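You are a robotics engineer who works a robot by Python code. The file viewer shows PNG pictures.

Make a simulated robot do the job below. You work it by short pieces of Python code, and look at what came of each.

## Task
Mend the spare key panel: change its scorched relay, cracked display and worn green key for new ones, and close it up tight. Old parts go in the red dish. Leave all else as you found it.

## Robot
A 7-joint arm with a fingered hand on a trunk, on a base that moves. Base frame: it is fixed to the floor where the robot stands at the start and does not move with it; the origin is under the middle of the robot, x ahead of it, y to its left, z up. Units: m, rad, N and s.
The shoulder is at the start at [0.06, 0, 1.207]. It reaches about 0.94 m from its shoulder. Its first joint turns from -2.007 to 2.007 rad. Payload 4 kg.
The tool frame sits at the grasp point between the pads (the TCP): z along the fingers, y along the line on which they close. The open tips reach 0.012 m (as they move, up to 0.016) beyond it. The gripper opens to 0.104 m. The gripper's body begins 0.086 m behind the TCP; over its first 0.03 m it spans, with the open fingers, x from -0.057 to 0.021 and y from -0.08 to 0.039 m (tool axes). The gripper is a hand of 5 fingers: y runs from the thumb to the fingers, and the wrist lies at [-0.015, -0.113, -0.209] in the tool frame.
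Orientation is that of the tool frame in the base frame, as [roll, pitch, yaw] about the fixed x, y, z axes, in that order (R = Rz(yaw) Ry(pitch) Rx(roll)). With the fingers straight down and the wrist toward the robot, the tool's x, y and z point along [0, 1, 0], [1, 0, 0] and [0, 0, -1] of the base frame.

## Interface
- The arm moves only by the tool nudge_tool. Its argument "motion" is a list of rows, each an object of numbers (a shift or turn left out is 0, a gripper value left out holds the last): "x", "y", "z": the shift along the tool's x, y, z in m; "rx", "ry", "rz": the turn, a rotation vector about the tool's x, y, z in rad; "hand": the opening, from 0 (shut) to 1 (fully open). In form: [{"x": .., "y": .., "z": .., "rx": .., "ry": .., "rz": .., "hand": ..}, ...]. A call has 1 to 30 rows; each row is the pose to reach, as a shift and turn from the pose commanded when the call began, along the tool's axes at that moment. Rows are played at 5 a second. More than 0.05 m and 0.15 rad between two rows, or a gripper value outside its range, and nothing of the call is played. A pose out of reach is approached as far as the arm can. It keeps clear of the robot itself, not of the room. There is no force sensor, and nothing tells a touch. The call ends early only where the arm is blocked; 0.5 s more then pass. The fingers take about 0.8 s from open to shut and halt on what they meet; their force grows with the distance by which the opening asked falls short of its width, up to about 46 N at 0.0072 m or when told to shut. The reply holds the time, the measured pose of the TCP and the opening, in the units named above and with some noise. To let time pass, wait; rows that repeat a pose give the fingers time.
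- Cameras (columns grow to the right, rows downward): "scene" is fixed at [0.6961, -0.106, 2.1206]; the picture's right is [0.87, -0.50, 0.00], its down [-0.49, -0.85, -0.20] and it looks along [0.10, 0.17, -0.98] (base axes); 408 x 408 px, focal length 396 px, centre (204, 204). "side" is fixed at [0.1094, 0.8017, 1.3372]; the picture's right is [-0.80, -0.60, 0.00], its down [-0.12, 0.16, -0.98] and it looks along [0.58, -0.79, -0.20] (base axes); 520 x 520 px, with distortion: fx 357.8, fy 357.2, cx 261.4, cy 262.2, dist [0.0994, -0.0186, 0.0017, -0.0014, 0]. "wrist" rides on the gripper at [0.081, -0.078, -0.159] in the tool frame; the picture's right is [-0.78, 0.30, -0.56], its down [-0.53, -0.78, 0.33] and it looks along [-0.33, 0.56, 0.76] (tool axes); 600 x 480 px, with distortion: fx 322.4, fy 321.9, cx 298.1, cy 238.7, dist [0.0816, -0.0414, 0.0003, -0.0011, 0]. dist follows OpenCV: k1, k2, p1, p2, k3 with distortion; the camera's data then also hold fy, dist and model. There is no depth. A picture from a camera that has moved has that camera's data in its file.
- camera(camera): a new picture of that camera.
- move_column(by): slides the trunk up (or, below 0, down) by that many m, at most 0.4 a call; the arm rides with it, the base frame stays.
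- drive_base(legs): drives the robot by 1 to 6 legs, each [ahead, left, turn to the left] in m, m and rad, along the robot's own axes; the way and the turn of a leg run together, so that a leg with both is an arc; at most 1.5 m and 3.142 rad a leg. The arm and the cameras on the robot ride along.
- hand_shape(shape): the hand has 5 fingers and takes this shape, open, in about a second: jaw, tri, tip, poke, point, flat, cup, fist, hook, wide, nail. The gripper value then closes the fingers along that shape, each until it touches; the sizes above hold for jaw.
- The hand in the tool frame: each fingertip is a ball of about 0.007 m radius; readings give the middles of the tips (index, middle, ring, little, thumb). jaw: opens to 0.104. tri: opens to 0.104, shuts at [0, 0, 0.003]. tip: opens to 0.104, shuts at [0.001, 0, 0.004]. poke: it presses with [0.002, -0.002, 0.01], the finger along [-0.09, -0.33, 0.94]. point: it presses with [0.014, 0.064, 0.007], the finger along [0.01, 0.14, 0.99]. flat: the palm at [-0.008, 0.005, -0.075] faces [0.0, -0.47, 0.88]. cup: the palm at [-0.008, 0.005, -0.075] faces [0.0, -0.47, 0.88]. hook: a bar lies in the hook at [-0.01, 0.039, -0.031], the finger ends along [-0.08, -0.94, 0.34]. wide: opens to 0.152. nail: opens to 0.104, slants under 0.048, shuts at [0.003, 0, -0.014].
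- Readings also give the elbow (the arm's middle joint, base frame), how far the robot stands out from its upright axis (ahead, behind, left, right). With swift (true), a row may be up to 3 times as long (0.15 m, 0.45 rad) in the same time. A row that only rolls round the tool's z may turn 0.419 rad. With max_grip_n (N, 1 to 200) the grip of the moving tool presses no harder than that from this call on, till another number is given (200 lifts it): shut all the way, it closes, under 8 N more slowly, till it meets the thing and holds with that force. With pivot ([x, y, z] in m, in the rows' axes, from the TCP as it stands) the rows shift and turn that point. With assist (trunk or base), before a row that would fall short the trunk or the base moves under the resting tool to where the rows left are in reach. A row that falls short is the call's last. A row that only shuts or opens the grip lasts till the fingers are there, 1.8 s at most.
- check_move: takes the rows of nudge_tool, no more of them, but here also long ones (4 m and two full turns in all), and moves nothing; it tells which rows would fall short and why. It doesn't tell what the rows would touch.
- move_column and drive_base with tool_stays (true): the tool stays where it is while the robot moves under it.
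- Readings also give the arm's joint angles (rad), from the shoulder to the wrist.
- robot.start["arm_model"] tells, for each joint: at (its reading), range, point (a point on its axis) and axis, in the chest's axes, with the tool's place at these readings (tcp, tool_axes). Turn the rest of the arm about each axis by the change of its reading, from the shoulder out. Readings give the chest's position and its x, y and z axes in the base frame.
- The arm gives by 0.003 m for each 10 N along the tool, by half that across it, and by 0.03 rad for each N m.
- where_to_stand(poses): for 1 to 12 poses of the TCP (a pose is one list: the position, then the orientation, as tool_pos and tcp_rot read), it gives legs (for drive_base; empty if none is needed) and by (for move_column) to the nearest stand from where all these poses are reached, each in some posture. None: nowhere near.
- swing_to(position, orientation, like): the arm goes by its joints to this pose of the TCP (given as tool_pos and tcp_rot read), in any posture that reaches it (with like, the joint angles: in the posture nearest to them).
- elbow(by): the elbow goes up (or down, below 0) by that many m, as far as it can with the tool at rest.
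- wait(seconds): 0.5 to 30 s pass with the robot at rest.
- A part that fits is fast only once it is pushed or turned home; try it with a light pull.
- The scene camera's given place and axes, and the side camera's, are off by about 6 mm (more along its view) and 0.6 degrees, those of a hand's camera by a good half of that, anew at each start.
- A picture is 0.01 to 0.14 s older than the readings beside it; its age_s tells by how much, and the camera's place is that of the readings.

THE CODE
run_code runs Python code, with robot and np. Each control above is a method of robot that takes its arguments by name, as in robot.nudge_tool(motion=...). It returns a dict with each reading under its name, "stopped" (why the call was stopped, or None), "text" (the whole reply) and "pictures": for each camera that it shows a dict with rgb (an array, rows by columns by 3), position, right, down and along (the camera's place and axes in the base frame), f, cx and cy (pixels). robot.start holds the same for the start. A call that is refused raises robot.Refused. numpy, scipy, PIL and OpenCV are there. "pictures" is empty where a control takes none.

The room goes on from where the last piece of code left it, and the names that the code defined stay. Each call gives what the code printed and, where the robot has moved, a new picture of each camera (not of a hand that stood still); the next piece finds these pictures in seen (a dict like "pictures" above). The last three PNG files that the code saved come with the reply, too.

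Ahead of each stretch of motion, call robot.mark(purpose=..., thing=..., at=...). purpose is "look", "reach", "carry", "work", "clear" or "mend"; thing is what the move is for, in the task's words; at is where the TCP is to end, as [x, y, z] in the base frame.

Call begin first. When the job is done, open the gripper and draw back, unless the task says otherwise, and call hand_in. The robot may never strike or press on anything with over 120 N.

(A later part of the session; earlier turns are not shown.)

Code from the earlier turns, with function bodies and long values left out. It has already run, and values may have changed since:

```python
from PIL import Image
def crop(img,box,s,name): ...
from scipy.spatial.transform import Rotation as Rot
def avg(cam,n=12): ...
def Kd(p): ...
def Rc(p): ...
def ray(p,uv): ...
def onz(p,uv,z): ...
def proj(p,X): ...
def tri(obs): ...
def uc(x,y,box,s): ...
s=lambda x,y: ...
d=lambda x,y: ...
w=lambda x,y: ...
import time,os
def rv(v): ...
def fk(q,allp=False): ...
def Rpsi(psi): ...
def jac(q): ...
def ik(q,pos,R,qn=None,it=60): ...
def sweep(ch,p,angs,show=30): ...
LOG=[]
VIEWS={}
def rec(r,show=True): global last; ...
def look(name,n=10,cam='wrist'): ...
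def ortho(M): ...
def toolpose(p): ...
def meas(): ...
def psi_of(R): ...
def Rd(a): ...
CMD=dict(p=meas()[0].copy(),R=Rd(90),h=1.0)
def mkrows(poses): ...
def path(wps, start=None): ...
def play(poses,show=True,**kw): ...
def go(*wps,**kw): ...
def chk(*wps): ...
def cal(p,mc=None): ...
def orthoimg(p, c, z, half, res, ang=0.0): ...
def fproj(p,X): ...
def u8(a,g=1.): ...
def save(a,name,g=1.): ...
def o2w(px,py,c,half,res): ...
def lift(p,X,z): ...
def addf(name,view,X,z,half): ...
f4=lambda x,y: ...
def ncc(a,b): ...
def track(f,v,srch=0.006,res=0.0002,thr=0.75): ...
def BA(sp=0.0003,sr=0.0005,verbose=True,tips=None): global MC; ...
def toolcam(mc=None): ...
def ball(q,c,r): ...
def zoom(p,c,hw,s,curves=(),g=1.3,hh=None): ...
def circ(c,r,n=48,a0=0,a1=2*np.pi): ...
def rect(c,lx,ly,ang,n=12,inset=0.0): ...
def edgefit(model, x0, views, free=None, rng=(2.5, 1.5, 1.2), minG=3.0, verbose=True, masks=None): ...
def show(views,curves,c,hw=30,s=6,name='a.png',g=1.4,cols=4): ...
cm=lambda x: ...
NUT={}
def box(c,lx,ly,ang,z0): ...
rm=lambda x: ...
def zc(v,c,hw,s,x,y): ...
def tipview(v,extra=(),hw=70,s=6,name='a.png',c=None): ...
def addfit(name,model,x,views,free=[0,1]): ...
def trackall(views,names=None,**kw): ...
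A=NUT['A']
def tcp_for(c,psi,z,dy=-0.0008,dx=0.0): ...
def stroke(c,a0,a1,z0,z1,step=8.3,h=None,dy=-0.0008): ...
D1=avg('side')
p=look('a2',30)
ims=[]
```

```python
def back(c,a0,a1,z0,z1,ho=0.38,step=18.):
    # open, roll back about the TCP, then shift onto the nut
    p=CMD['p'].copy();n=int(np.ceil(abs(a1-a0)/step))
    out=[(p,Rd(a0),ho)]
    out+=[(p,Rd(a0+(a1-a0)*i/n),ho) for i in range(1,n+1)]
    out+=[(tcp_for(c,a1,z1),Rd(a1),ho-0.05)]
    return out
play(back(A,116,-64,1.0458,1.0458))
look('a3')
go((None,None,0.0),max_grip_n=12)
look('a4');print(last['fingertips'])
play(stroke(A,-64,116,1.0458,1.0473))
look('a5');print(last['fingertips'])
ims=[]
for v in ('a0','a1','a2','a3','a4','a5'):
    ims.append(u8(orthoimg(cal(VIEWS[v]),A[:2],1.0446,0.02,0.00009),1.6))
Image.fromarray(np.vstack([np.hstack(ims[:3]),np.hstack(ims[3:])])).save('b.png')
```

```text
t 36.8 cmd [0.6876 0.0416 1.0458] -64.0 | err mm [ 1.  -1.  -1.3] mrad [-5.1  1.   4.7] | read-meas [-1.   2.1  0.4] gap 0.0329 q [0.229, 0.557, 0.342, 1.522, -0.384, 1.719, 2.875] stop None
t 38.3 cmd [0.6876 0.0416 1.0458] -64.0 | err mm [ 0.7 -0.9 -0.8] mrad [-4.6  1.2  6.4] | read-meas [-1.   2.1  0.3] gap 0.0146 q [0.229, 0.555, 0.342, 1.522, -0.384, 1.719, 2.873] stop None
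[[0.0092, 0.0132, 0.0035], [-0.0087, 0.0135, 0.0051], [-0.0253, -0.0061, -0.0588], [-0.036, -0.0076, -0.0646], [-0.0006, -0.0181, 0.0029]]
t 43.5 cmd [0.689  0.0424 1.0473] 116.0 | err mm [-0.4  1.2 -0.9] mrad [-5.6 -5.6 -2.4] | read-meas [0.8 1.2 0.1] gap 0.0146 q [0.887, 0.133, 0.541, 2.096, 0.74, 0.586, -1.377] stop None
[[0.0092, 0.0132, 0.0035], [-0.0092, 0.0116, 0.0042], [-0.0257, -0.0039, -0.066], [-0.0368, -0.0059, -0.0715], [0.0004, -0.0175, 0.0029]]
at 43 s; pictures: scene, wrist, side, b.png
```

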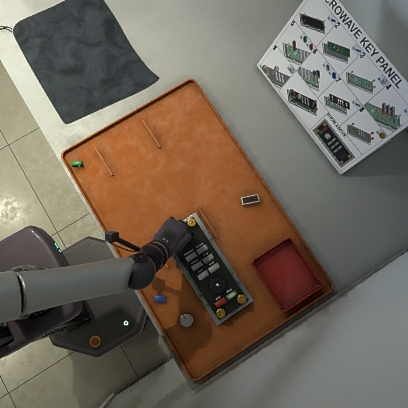

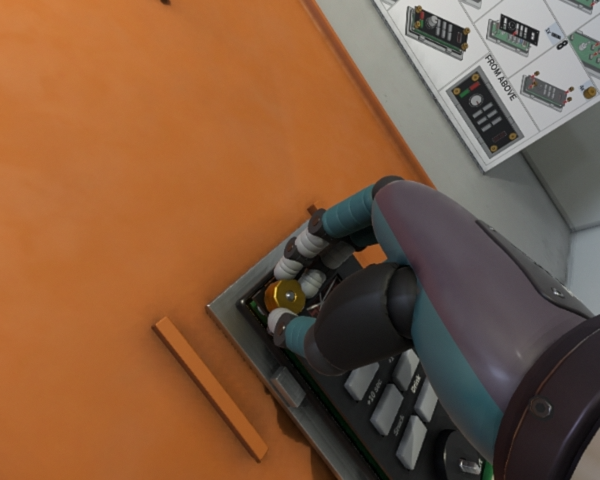

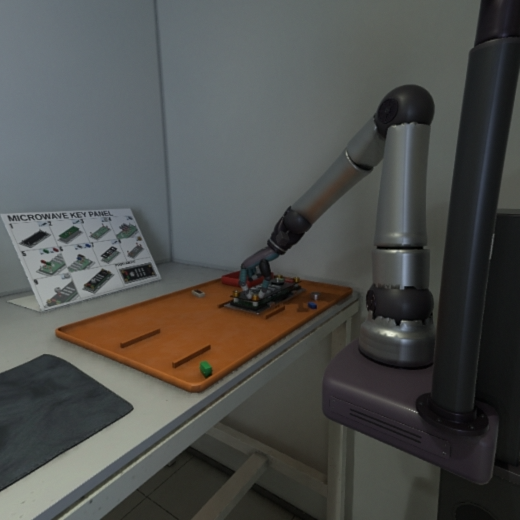

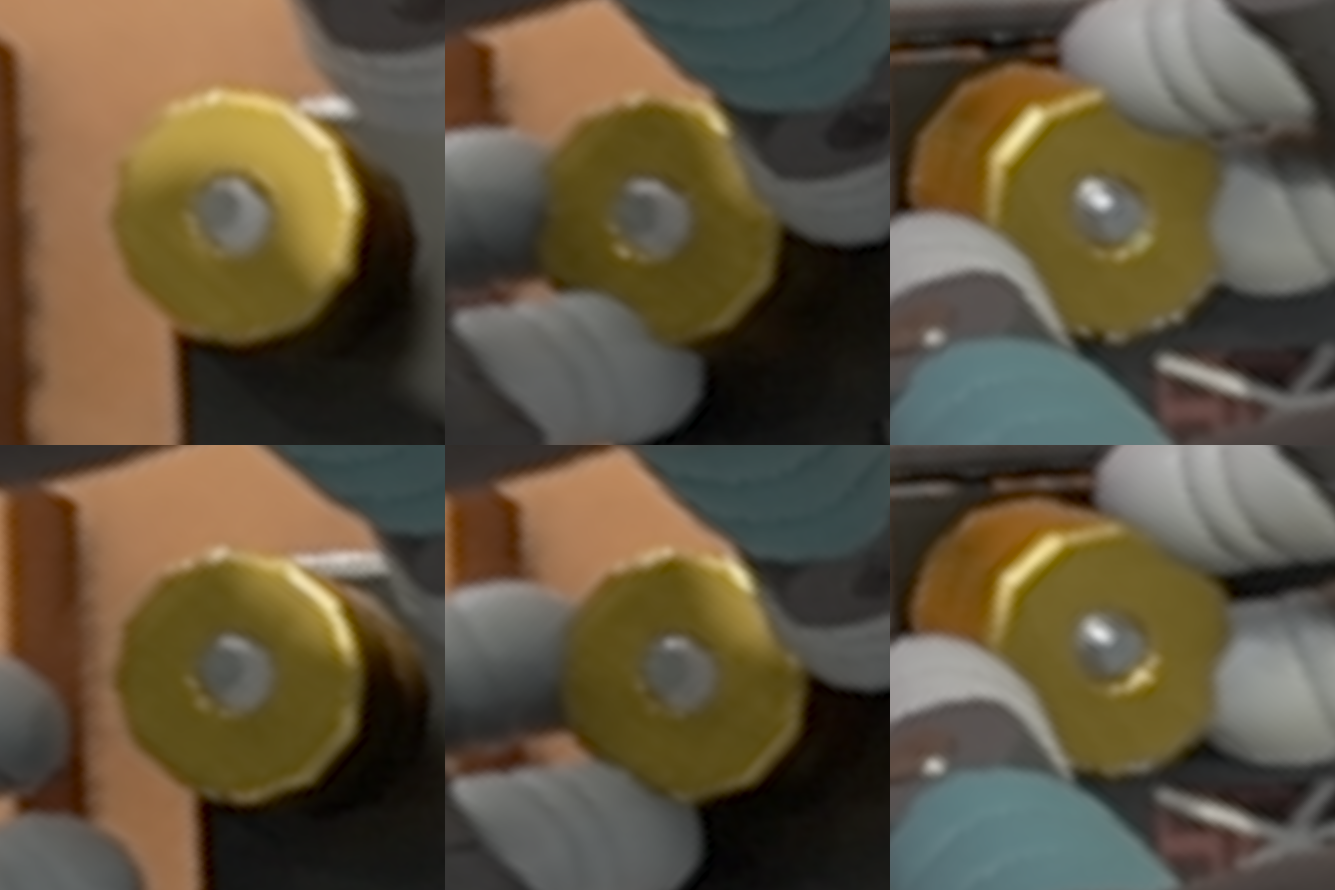

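```python
p=CMD['p'].copy()
go((p+[0,0,0.003],None,None,0.0015))
look('a6');print(last['fingertips'])
ims=[]
for v in ('a2','a5','a6'):
    ims.append(u8(orthoimg(cal(VIEWS[v]),A[:2],1.0446,0.025,0.00011),1.6))
Image.fromarray(np.hstack(ims)).save('b.png')
```

```text
t 44.3 cmd [0.689  0.0424 1.0503] 116.0 | err mm [ 1.1 -0.4 -3. ] mrad [-7.1 -2.7 -0. ] | read-meas [-0.5  2.2 -0.4] gap 0.0143 q [0.888, 0.131, 0.541, 2.093, 0.733, 0.593, -1.37] stop None
[[0.0092, 0.0132, 0.0035], [-0.0089, 0.0116, 0.0058], [-0.0257, -0.0039, -0.066], [-0.0368, -0.0059, -0.0715], [0.0001, -0.0178, 0.0018]]
at 44 s; pictures: scene, wrist, side, b.png
```

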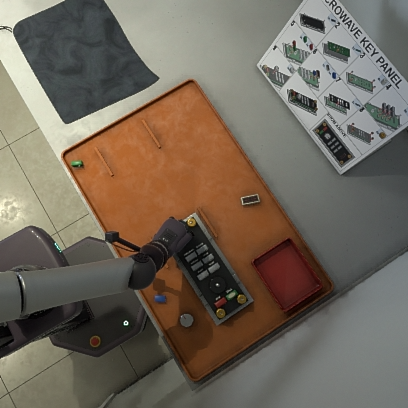

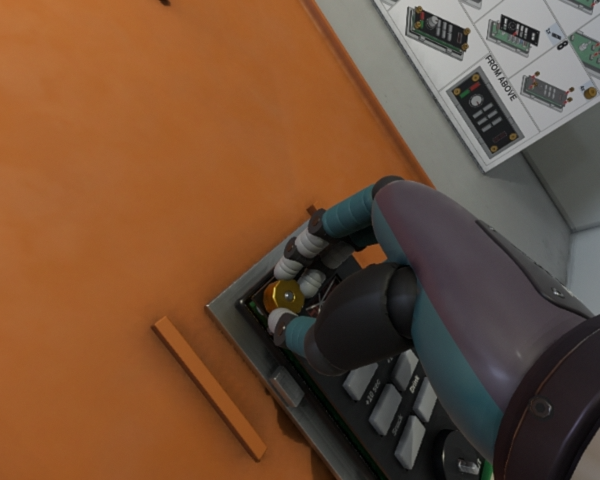

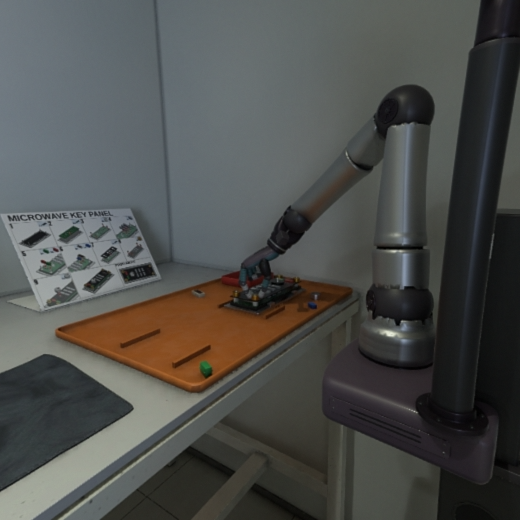

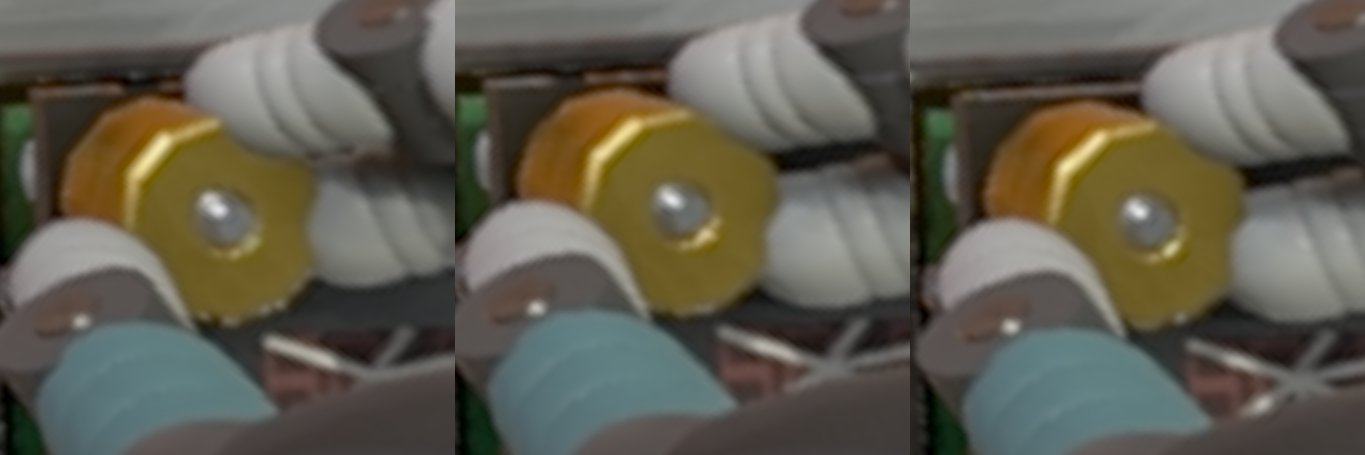

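```python
BIAS=np.array([-0.0003,0.0018,-0.0004])
def est():
    l=LOG[-1];return 0.5*(l['meas'][0]+np.array(l['tool_pos'])-BIAS)
def regrip(c,a0,a1,z,ho=0.38,step=18.):
    p=CMD['p'].copy();n=int(np.ceil(abs(a1-a0)/step));p2=tcp_for(c,(a0+a1)/2,z,0)
    out=[(p2,Rd(a0),ho)]
    out+=[(p2,Rd(a0+(a1-a0)*i/n),ho) for i in range(1,n+1)]
    out+=[(tcp_for(c,a1,z),Rd(a1),ho-0.06),(tcp_for(c,a1,z),Rd(a1),0.0)]
    return out
def undo(c,a0,a1,z,pull=0.003):
    s=stroke(c,a0,a1,z,z+0.0005)
    s[-2]=(s[-2][0]+[0,0,pull/2],)+s[-2][1:];s[-1]=(s[-1][0]+[0,0,pull],)+s[-1][1:]
    return s
play(regrip(A,116,-64,1.0458),max_grip_n=12)
look('a7')
play(undo(A,-64,116,1.0458));print('dz',(est()-CMD['p'])[2])
look('a8');print(last['fingertips'])
def strip(vs,c,z,name='b.png',half=0.02,res=0.0001,g=1.6):
    Image.fromarray(np.hstack([u8(orthoimg(cal(VIEWS[v]),c[:2],z,half,res),g) for v in vs])).save(name)
strip(('a1','a7','a2','a8'),A,1.0446,half=0.017)
```

```text
t 49.9 cmd [0.6876 0.0416 1.0458] -64.0 | err mm [ 0.5  0.6 -0. ] mrad [-2.  -0.6 -0.4] | read-meas [ 0.5  2.8 -0.9] gap 0.0158 q [0.223, 0.553, 0.333, 1.522, -0.377, 1.717, 2.873] stop None
t 54.9 cmd [0.689  0.0424 1.0493] 116.0 | err mm [-1.9  0.2 -3.1] mrad [-0.9  4.5 -0.9] | read-meas [0.6 0.3 1.6] gap 0.0162 q [0.873, 0.133, 0.525, 2.089, 0.728, 0.6, -1.358] stop None
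dz -0.0021189962507643934
[[0.0076, 0.0132, 0.0033], [-0.0094, 0.0139, 0.0042], [-0.0257, -0.0034, -0.0651], [-0.0377, -0.0051, -0.071], [-0.0001, -0.0166, 0.0026]]
at 55 s; pictures: scene, wrist, side, b.png
```

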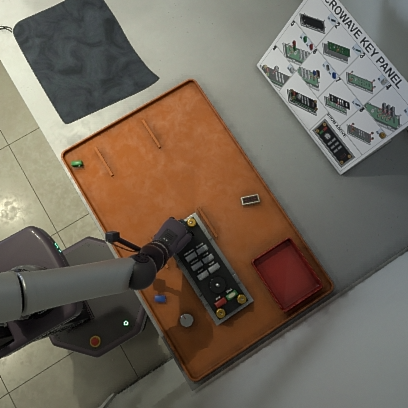

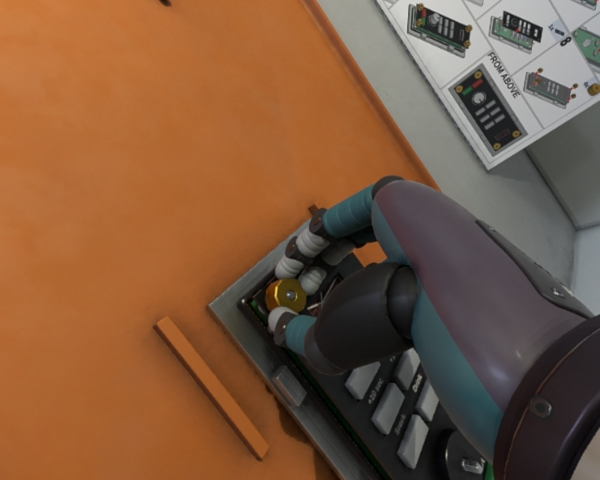

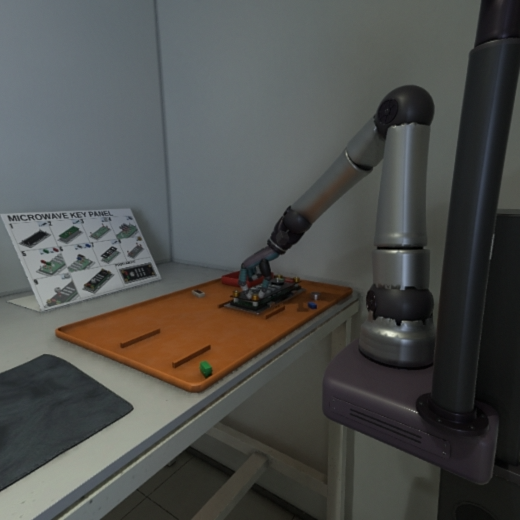

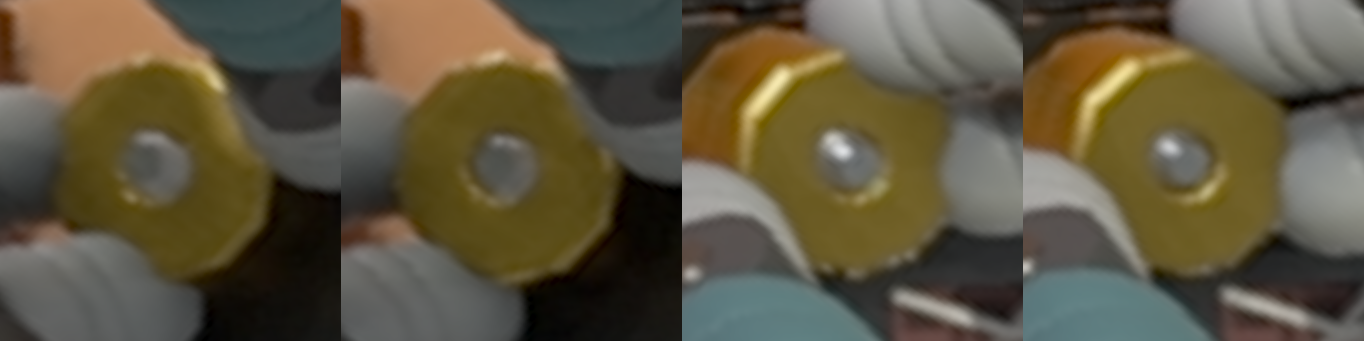

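```python
names=['a8'];NS={'A':3}
for k in range(3):
    z=1.0448+0.0004*NS['A']
    play(regrip(A,116,-64,z),max_grip_n=12,show=False)
    play(undo(A,-64,116,z));NS['A']+=1
    dz=(est()-CMD['p'])[2];print(NS['A'],'dz',dz)
    nm='a_s%d'%NS['A'];look(nm);names.append(nm)
    if dz>-0.0012:break
strip(names,A,1.0446,half=0.018)
```

```text
t 65.0 cmd [0.689  0.0424 1.0495] 116.0 | err mm [-1.2 -0.2 -2.3] mrad [-0.9  0.7 -3.1] | read-meas [-0.3  1.4 -0.2] gap 0.0159 q [0.813, 0.127, 0.461, 2.093, 0.752, 0.606, -1.379] stop None
4 dz -0.0022193685417739584
t 75.8 cmd [0.689  0.0424 1.0499] 116.0 | err mm [-2.2  0.7 -1.8] mrad [-5.6 -2.  -1.2] | read-meas [2.3 1.9 1.2] gap 0.0149 q [0.771, 0.122, 0.417, 2.094, 0.764, 0.606, -1.393] stop None
5 dz -0.0009866685592787583
at 76 s; pictures: scene, wrist, side, b.png
```

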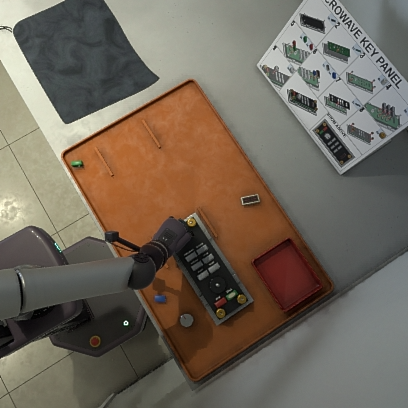

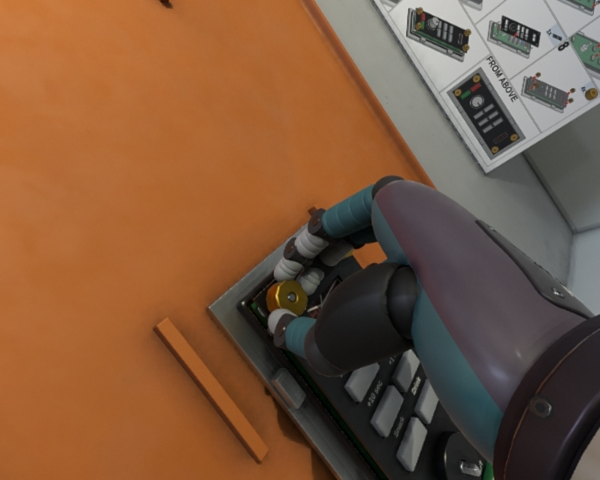

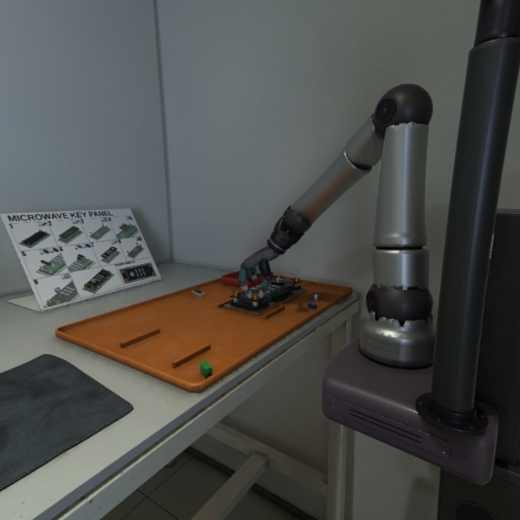

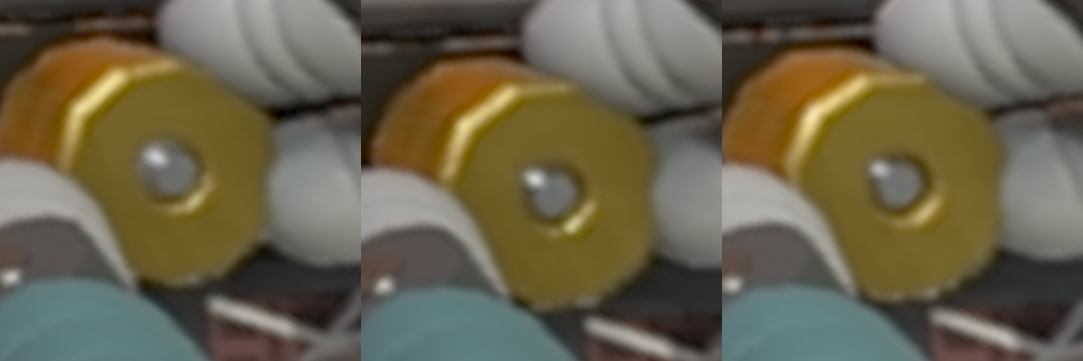

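```python
def cycle(c,a_from,a0,a1,z,z1,endz=None,ho=0.38,stepb=20.,steps=15.):
    P=lambda zz:np.r_[c[:2],zz]
    out=[(P(z),Rd(a_from),ho)]
    n=int(np.ceil(abs(a0-a_from)/stepb))
    out+=[(P(z),Rd(a_from+(a0-a_from)*i/n),ho) for i in range(1,n+1)]
    out+=[(P(z),Rd(a0),0.0)]
    n=int(np.ceil(abs(a1-a0)/steps))
    out+=[(P(z),Rd(a0+(a1-a0)*i/n),0.0) for i in range(1,n+1)]
    if endz is not None: out+=[(P(endz),Rd(a1),0.0)]
    return out
t0=time.time();names=['a_s5']
for k in range(3):
    z=1.0448+0.0004*NS['A']
    play(cycle(A,116,-64,116,z,z,z+0.004),max_grip_n=12);NS['A']+=1
    dz=(est()-CMD['p'])[2];print(NS['A'],'dz',dz,last['fingertips'][0],last['fingertips'][4])
    nm='a_s%d'%NS['A'];look(nm);names.append(nm)
    if dz>-0.0009:break
strip(names,A,1.0466,half=0.018);print(time.time()-t0)
```

```text
t 83.8 cmd [0.6883 0.042  1.0508] 116.0 | err mm [-0.5  1.7 -2.9] mrad [-0.9  1.9 -0.1] | read-meas [1. 1. 1.] gap 0.0153 q [0.773, 0.12, 0.417, 2.089, 0.75, 0.618, -1.375] stop None
6 dz -0.002180133855036015 [0.0093, 0.0122, 0.0041] [-0.0001, -0.0167, 0.0021]
t 91.9 cmd [0.6883 0.042  1.0512] 116.0 | err mm [-0.8  0.1 -2.2] mrad [-7.1 -2.2  2.5] | read-meas [ 0.2  1.1 -1.2] gap 0.0164 q [0.768, 0.117, 0.408, 2.091, 0.759, 0.614, -1.391] stop None
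7 dz -0.0025936378334809884 [0.009, 0.0143, 0.004] [-0.0017, -0.0155, 0.0014]
t 99.6 cmd [0.6883 0.042  1.0516] 116.0 | err mm [-0.8 -1.4 -3.2] mrad [-1.4 -4.8  1.9] | read-meas [-0.1  3.1 -0.2] gap 0.0145 q [0.775, 0.119, 0.414, 2.093, 0.766, 0.616, -1.395] stop None
8 dz -0.0031154760600415887 [0.009, 0.0143, 0.004] [0.0007, -0.0157, 0.0035]
86.76610827445984
at 100 s; pictures: scene, wrist, side, b.png
```

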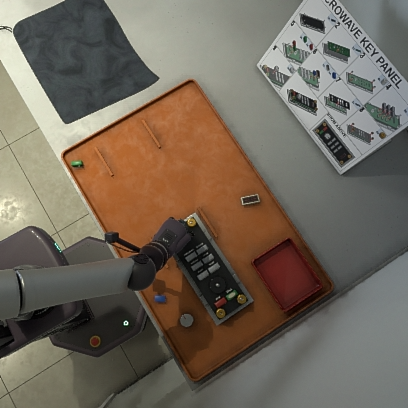

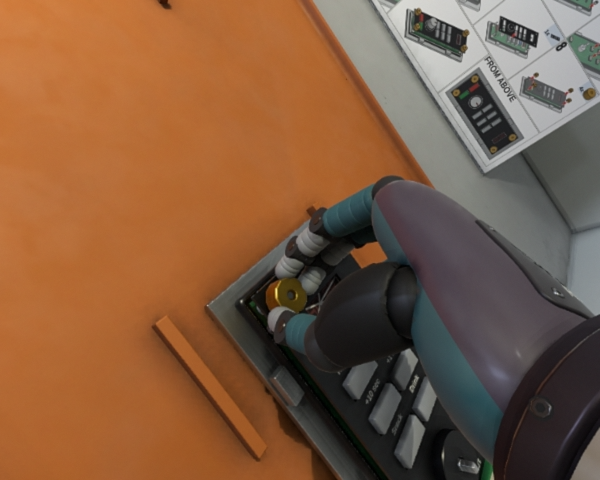

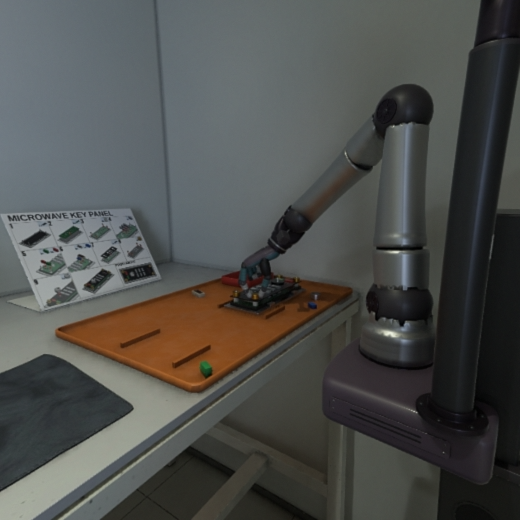

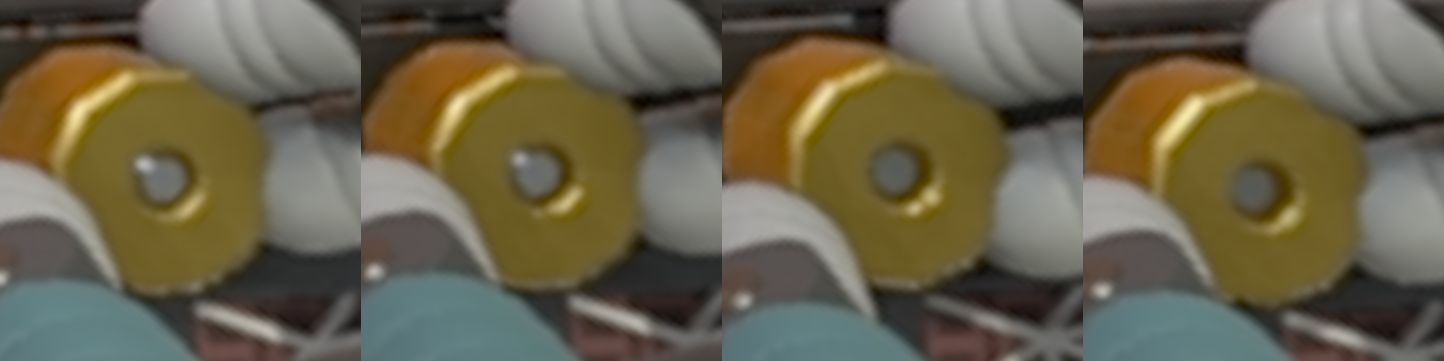

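```python
for n in 'ABCD':
    q=np.array(last['joint angles']);ch=np.array([0.235,0.101,1.117]);p=np.r_[NUT[n][:2],1.05]-ch
    for a in range(120,281,10):
        q,e=ik(q,p,Rd(a),qn=1,it=30)
        if a%40==0:print(n,a,np.round(q,2),round(e,4))
# rise of the nut against the plate's crack mark, same hand angle
for v in ['a2','a5','a8','a_s4','a_s5','a_s6','a_s7','a_s8']:
    p=cal(VIEWS[v]);im=orthoimg(p,A[:2],1.0446,0.03,0.0001)
    if v=='a2':ref=im
    def sh(y0,y1,x0,x1,m=45):
        d,mx=ncc(im[max(y0-m,0):y1+m,x0-m:x1+m],ref[y0:y1,x0:x1]);return d*0.1 if d is not None else np.array([np.nan]*2)
    s_n=sh(215,300,185,260);s_p=sh(165,260,70,140)
    print(v,np.round(s_n,2),np.round(s_p,2),'rise',np.round((s_n-s_p)@[0.94,0.34]/0.7,2))
save(ref,'a.png',1.5)
```

```text
A 120 [ 0.41  0.13  0.01  2.07  0.83  0.7  -1.51] 0.0
A 160 [ 0.43  0.33  0.    1.82  0.71  1.17 -2.  ] 0.0
A 200 [ 0.34  0.49  0.    1.57  0.48  1.53 -2.4 ] 0.0
A 240 [ 0.2   0.59  0.    1.43  0.19  1.75 -2.85] 0.0
A 280 [ 0.39  0.62  0.51  1.46 -0.32  1.8  -3.  ] 0.1605
B 120 [ 0.33  0.28  0.01  1.88  0.79  0.69 -1.4 ] 0.0
B 160 [ 0.37  0.47  0.    1.61  0.71  1.18 -1.91] 0.0
B 200 [ 0.3   0.65  0.    1.32  0.5   1.59 -2.31] 0.0
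B 240 [ 0.17  0.76  0.    1.13  0.22  1.86 -2.8 ] 0.0
B 280 [ 0.32  0.8   0.52  1.16 -0.38  1.92 -3.  ] 0.1523
C 120 [ 0.87  0.52  0.    1.53  0.73  1.09 -1.74] 0.0
C 160 [ 0.82  0.73  0.    1.19  0.56  1.56 -2.15] 0.0
C 200 [ 0.72  0.88  0.    0.93  0.31  1.9  -2.62] 0.0
C 240 [ 0.73  0.92  0.32  0.89 -0.23  2.01 -3.  ] 0.1005
C 280 [ 0.89  0.91  0.84  1.12 -0.85  1.98 -3.  ] 0.4895
D 120 [ 0.77  0.63  0.01  1.35  0.71  1.08 -1.61] 0.0
D 160 [ 0.74  0.86  0.    0.96  0.59  1.6  -2.03] 0.0
D 200 [ 0.65  1.08  0.02  0.55  0.36  2.01 -2.48] 0.0351
D 240 [ 0.56  1.17  0.12  0.36 -0.09  2.01 -3.  ] 0.2818
D 280 [ 0.67  1.03  0.69  0.77 -0.83  2.01 -3.  ] 0.5851
a2 [0. 0.] [0. 0.] rise -0.0
a5 [ 0.42 -1.19] [-0.01 -1.09] rise 0.53
a8 [-0.5  -0.31] [-0.99  0.1 ] rise 0.45
a_s4 [1.62 1.71] [0.6  2.09] rise 1.18
a_s5 [0.08 0.86] [-1.12  0.89] rise 1.6
a_s6 [1.71 0.32] [0.35 0.6 ] rise 1.7
a_s7 [1.21 0.62] [-0.3   0.24] rise 2.21
a_s8 [1.37 2.26] [-0.58  1.99] rise 2.75
at 100 s; pictures: a.png
```

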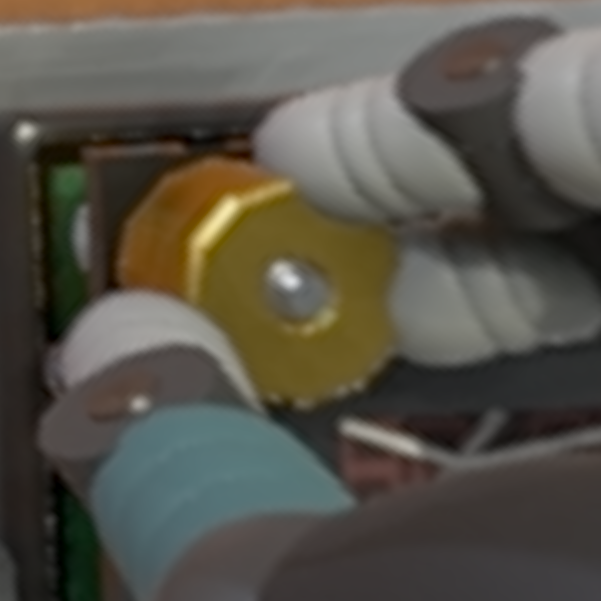

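```python
def P3(c,z): return np.r_[c[:2],z]
def roll(c,a0,a1,z0,z1=None,h=None,step=15.):
    n=int(np.ceil(abs(a1-a0)/step));return [(P3(c,z0),Rd(a0+(a1-a0)*i/n),h) for i in range(1,n+1)]
B,C,D=NUT['B'],NUT['C'],NUT['D']
robot.mark(purpose='reach',thing='back left thumb nut',at=[B[0],B[1],1.045])
play([(P3(A,1.049),Rd(116),0.38)]+path([(P3(A,1.066),105,0.38,0.02),(P3(B,1.064),45,0.38),(P3(B,1.052),35,0.36,0.012),(P3(B,1.0448),35,0.33,0.004)],start=(P3(A,1.049),Rd(116),0.38)))
look('b0')
robot.mark(purpose='work',thing='back left thumb nut',at=[B[0],B[1],1.045])
play([(P3(B,1.0448),Rd(35),0.0)]+roll(B,35,116,1.0448,step=12),max_grip_n=14)
look('b1');print(last['fingertips'])
strip(['b0','b1'],B,1.0446,half=0.03)
```

```text
t 103.1 cmd [0.7537 0.0454 1.0448] 35.0 | err mm [-0.3  0.4 -0.4] mrad [-3.6  1.8  0.7] | read-meas [-0.9  0.1 -0. ] gap 0.0337 q [0.171, 0.286, 0.29, 1.899, -0.913, 0.843, 1.644] stop None
t 106.0 cmd [0.7537 0.0454 1.0448] 116.0 | err mm [-0.   0.6 -0.8] mrad [ 0.9 -3.5  0.4] | read-meas [-0.9 -0.3  0.5] gap 0.0104 q [1.248, 0.546, 1.194, 1.904, -0.222, 0.487, -0.538] stop None
[[0.0096, 0.01, 0.0035], [-0.0085, 0.0128, 0.0038], [-0.0252, -0.0046, -0.0661], [-0.0379, -0.0052, -0.0703], [0.0, -0.0133, 0.0029]]
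at 106 s; pictures: scene, wrist, side, b.png
```

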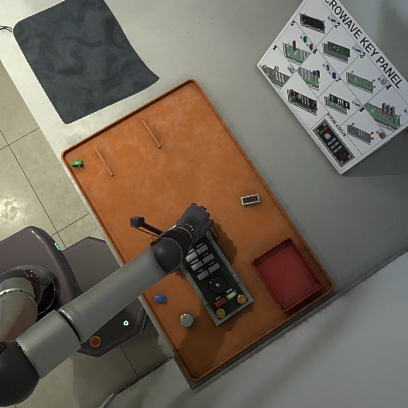

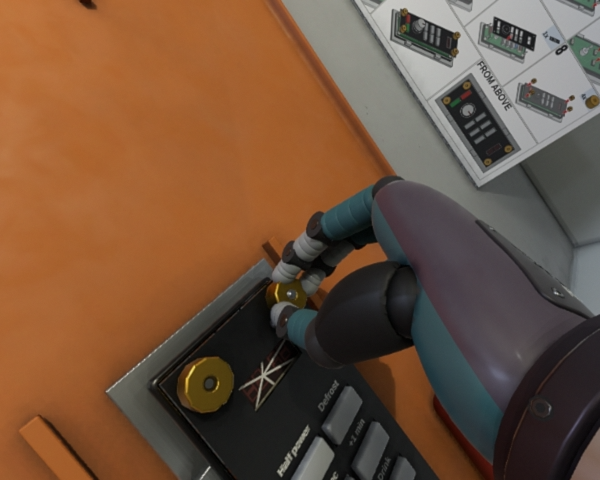

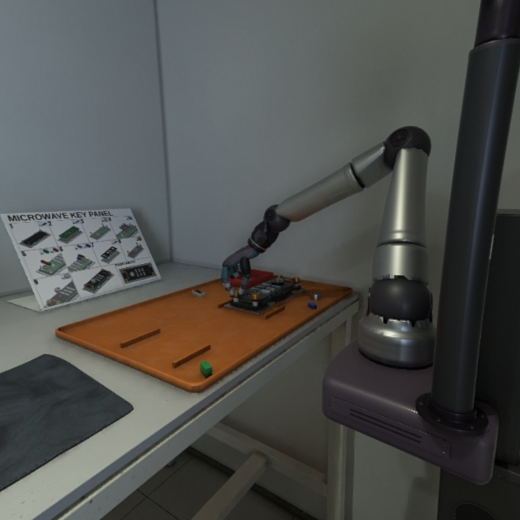

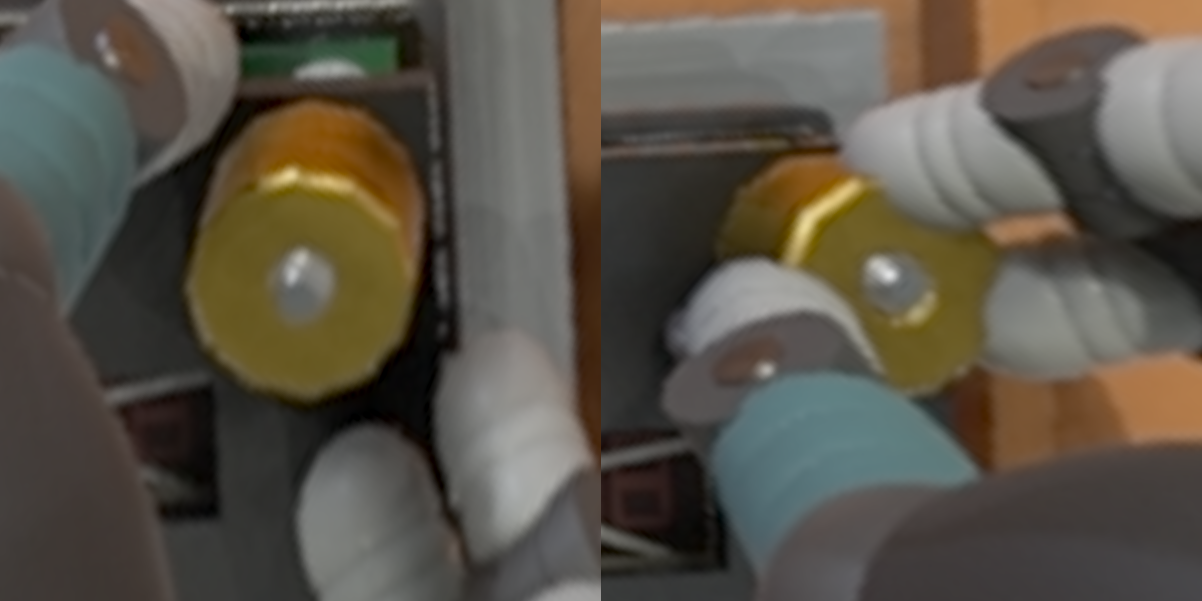

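```python
robot.mark(purpose='reach',thing='back right thumb nut',at=[D[0],D[1],1.045])
play([(P3(B,1.0448),Rd(116),0.38)]+path([(P3(B,1.066),108,0.38,0.02),(P3(D,1.066),74,0.36),(P3(D,1.052),73,0.34,0.012),(P3(D,1.045),73,0.32,0.004)],start=(P3(B,1.0448),Rd(116),0.38)))
look('d0');print(last['elbow'],last['stands out'])
tipview('d0',cm(D),hw=70,s=7)
```

```text
t 110.3 cmd [ 0.7663 -0.1959  1.045 ] 73.0 | err mm [-0.2 -0.5  0.8] mrad [-0.1  1.9 -1.4] | read-meas [-0.9  2.  -2.4] gap 0.0349 q [1.178, 0.543, 0.707, 1.656, -0.305, 0.449, -0.124] stop None
[0.3618, -0.0617, 1.4137] [0.591, 0.276, 0.276, 0.362]
at 110 s; pictures: scene, wrist, side, a.png
```

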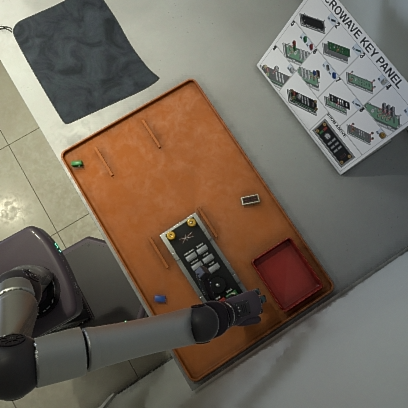

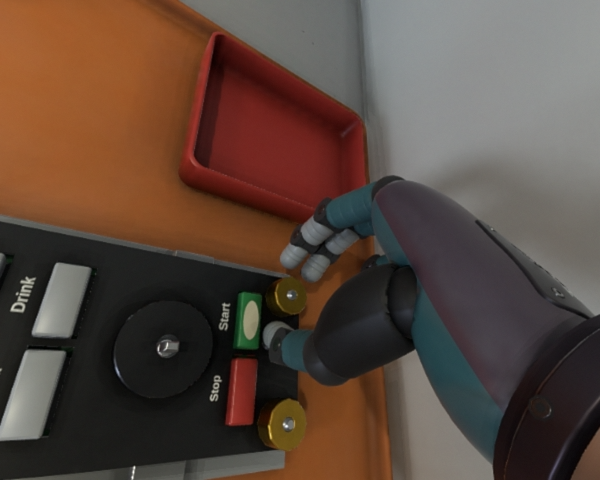

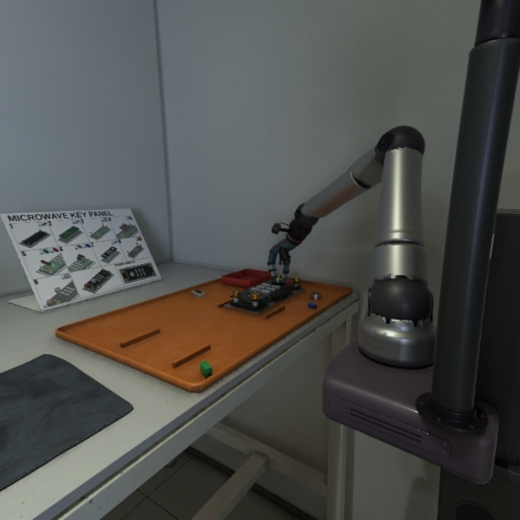

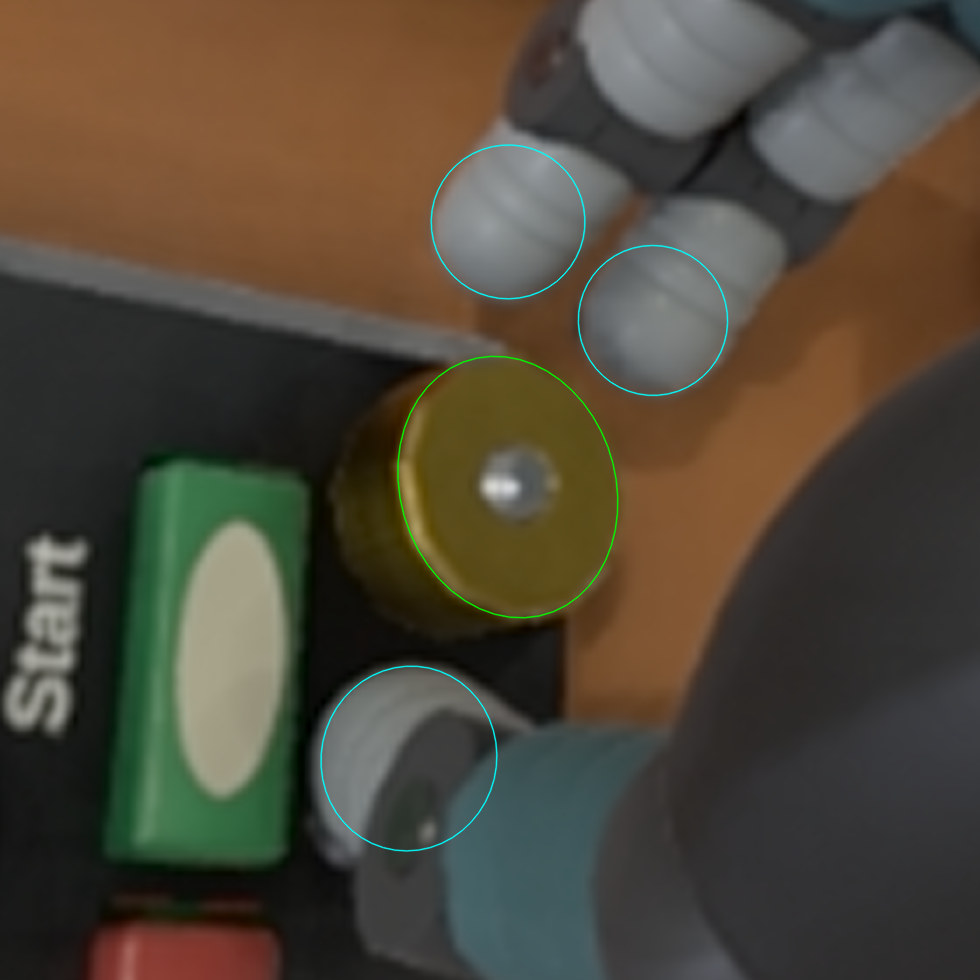

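```python
robot.mark(purpose='work',thing='back right thumb nut',at=[D[0],D[1],1.045])
play([(P3(D,1.045),Rd(73),0.0)]+roll(D,73,113,1.045,step=10),max_grip_n=14)
look('d1');print(last['elbow'],last['stands out'])
robot.mark(purpose='reach',thing='front right thumb nut',at=[C[0],C[1],1.045])
play([(P3(D,1.045),Rd(113),0.36)]+path([(P3(D,1.064),105,0.36,0.02),(P3(C,1.062),34,0.35),(P3(C,1.052),27,0.34,0.012),(P3(C,1.045),27,0.32,0.004)],start=(P3(D,1.045),Rd(113),0.36)))
look('c0')
robot.mark(purpose='work',thing='front right thumb nut',at=[C[0],C[1],1.045])
play([(P3(C,1.045),Rd(27),0.0)]+roll(C,27,90,1.045,step=11),max_grip_n=14)
look('c1');print(last['fingertips'])
strip(['d0','d1','c0'],D,1.0446,half=0.02,name='a.png')
strip(['d0','c0','c1'],C,1.0446,half=0.02)
```

```text
t 112.6 cmd [ 0.7663 -0.1959  1.045 ] 113.0 | err mm [-0.  -0.   0.1] mrad [ 3.8 -5.3 -0.6] | read-meas [-0.8  1.1 -1.8] gap 0.0165 q [1.405, 0.883, 1.108, 1.417, -0.281, 0.853, -0.906] stop None
[0.3394, -0.165, 1.3394] [0.589, 0.276, 0.276, 0.416]
t 116.7 cmd [ 0.7008 -0.1993  1.045 ] 27.0 | err mm [ 0.9  1.2 -0.1] mrad [ 0.4 -4.4  1.2] | read-meas [-0.5  1.1 -0.2] gap 0.0313 q [0.649, 0.311, 0.129, 1.852, -0.766, 0.538, 1.145] stop None
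t 119.6 cmd [ 0.7008 -0.1993  1.045 ] 90.0 | err mm [-0.2  0.6  1. ] mrad [-0.3 -2.4  1.3] | read-meas [-0.4  0.2 -0.8] gap 0.0143 q [1.616, 0.639, 1.094, 1.744, -0.241, 0.565, -0.595] stop None
[[0.0092, 0.0142, 0.0045], [-0.0099, 0.0132, 0.004], [-0.0257, -0.005, -0.0666], [-0.0374, -0.0068, -0.0699], [-0.0002, -0.0169, 0.0035]]
at 120 s; pictures: scene, wrist, side, a.png, b.png
```

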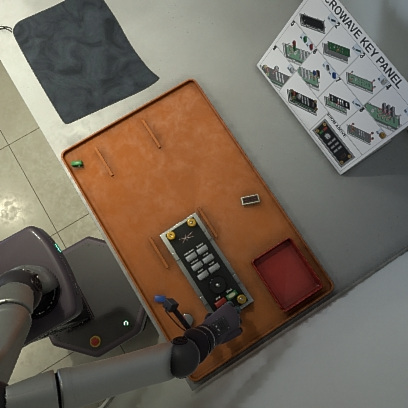

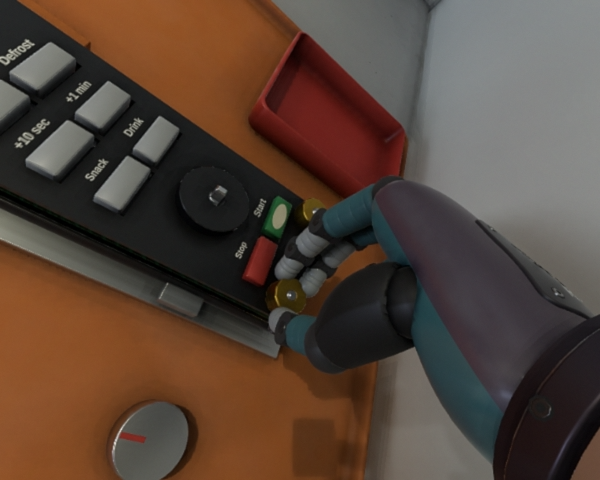

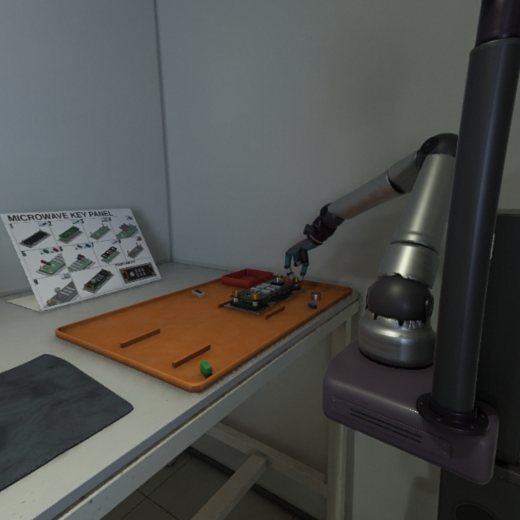

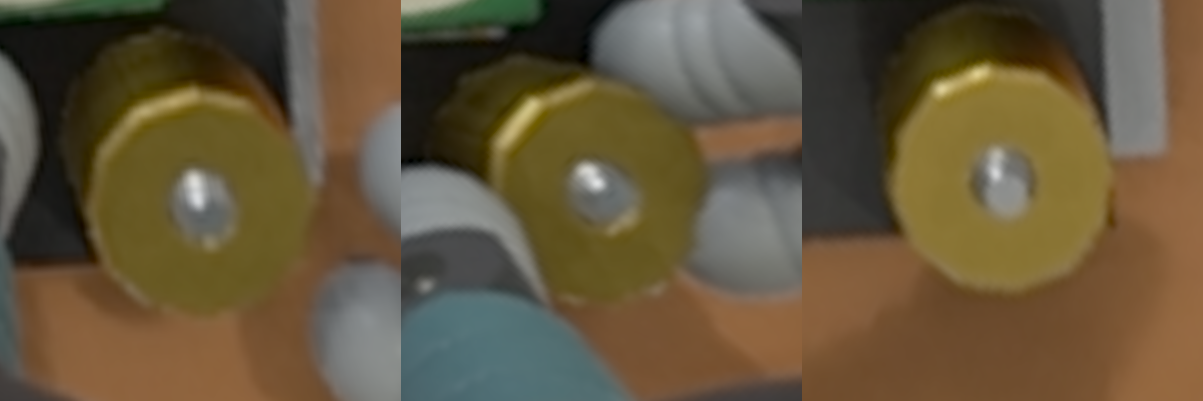

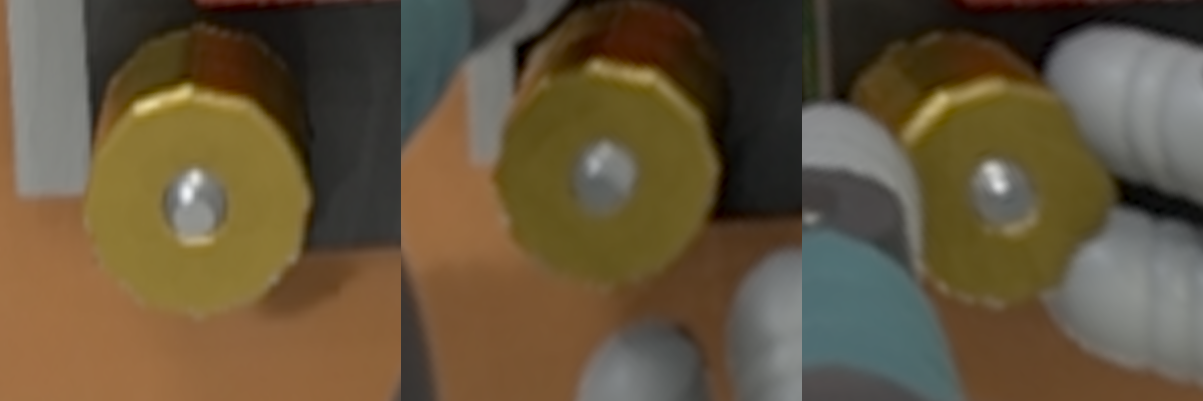

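```python
print(last['elbow'],last['stands out'])
fdir=np.array([0.01,0.14,0.99]);fdir/=np.linalg.norm(fdir)
TILT=Rot.align_vectors([[0,0,1.]],[fdir])[0].as_matrix()   # tool -> upright frame
def Rpt(psi): return Rd(psi)@TILT
TIPC=np.array([0.014,0.063,0.000])
def ptpose(X,psi,h=None):
    R=Rpt(psi);return (np.array(X)-R@TIPC,R,h)
robot.mark(purpose='reach',thing='front left thumb nut',at=[float(v) for v in ptpose([A[0]-0.02,A[1],1.044],15)[0]])
pp,RR,_=ptpose([A[0]-0.024,A[1],1.095],15)
play([(P3(C,1.045),Rd(90),0.34)]+path([(P3(C,1.068),82,0.36,0.02),(pp,RR,0.4)],start=(P3(C,1.045),Rd(90),0.34)))
r=rec(robot.hand_shape(shape='point'));print(r['text'])
look('p0')
tipview('p0',cm(A),hw=120,s=4)
D1=avg('side');crop(D1['rgb'],(190,200,320,330),7,'b.png')
```

```text
[0.2845, -0.1083, 1.4011] [0.519, 0.276, 0.276, 0.371]
t 123.7 cmd [0.6347 0.0986 1.104 ] 15.0 | err mm [0.8 1.2 0.9] mrad [-2.3 -1.3 -0.1] | read-meas [-0.5  0.5 -0.7] gap 0.0398 q [1.169, -0.087, 1.354, 1.993, -0.457, 1.175, 1.674] stop None
t 125.3 pos [0.6351, 0.1004, 1.1042] rot [-2.999, 0.009, 0.266] gap 0.0001 q [1.168, -0.087, 1.353, 1.993, -0.456, 1.173, 1.67] stop None
clock: 125.3
tool_pos: [0.6351, 0.1004, 1.1042]
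tcp_rot: [-2.999, 0.009, 0.266]
finger_gap: 0.0001
shape: point
fingertips: [[0.0133, 0.0649, -0.0008], [-0.0097, -0.0071, -0.0561], [-0.0257, -0.0111, -0.0566], [-0.0375, -0.0104, -0.0621], [0.0188, 0.0316, -0.0261]]
joint angles: [1.168, -0.087, 1.353, 1.993, -0.456, 1.173, 1.67]
elbow: [0.2805, 0.1303, 1.4645]
trunk travel left (down, up): [-0.697, 0.293]
robot x, y, heading: [0.232, 0.1029, -0.001]
stands out: [0.442, 0.276, 0.276, 0.276]
chest position: [0.235, 0.1005, 1.1168]
chest axes: [[1.0, 0.0, -0.0006], [0.0, 1.0, -0.0008], [0.0006, 0.0008, 1.0]]
at 125 s; pictures: scene, wrist, side, a.png, b.png
```

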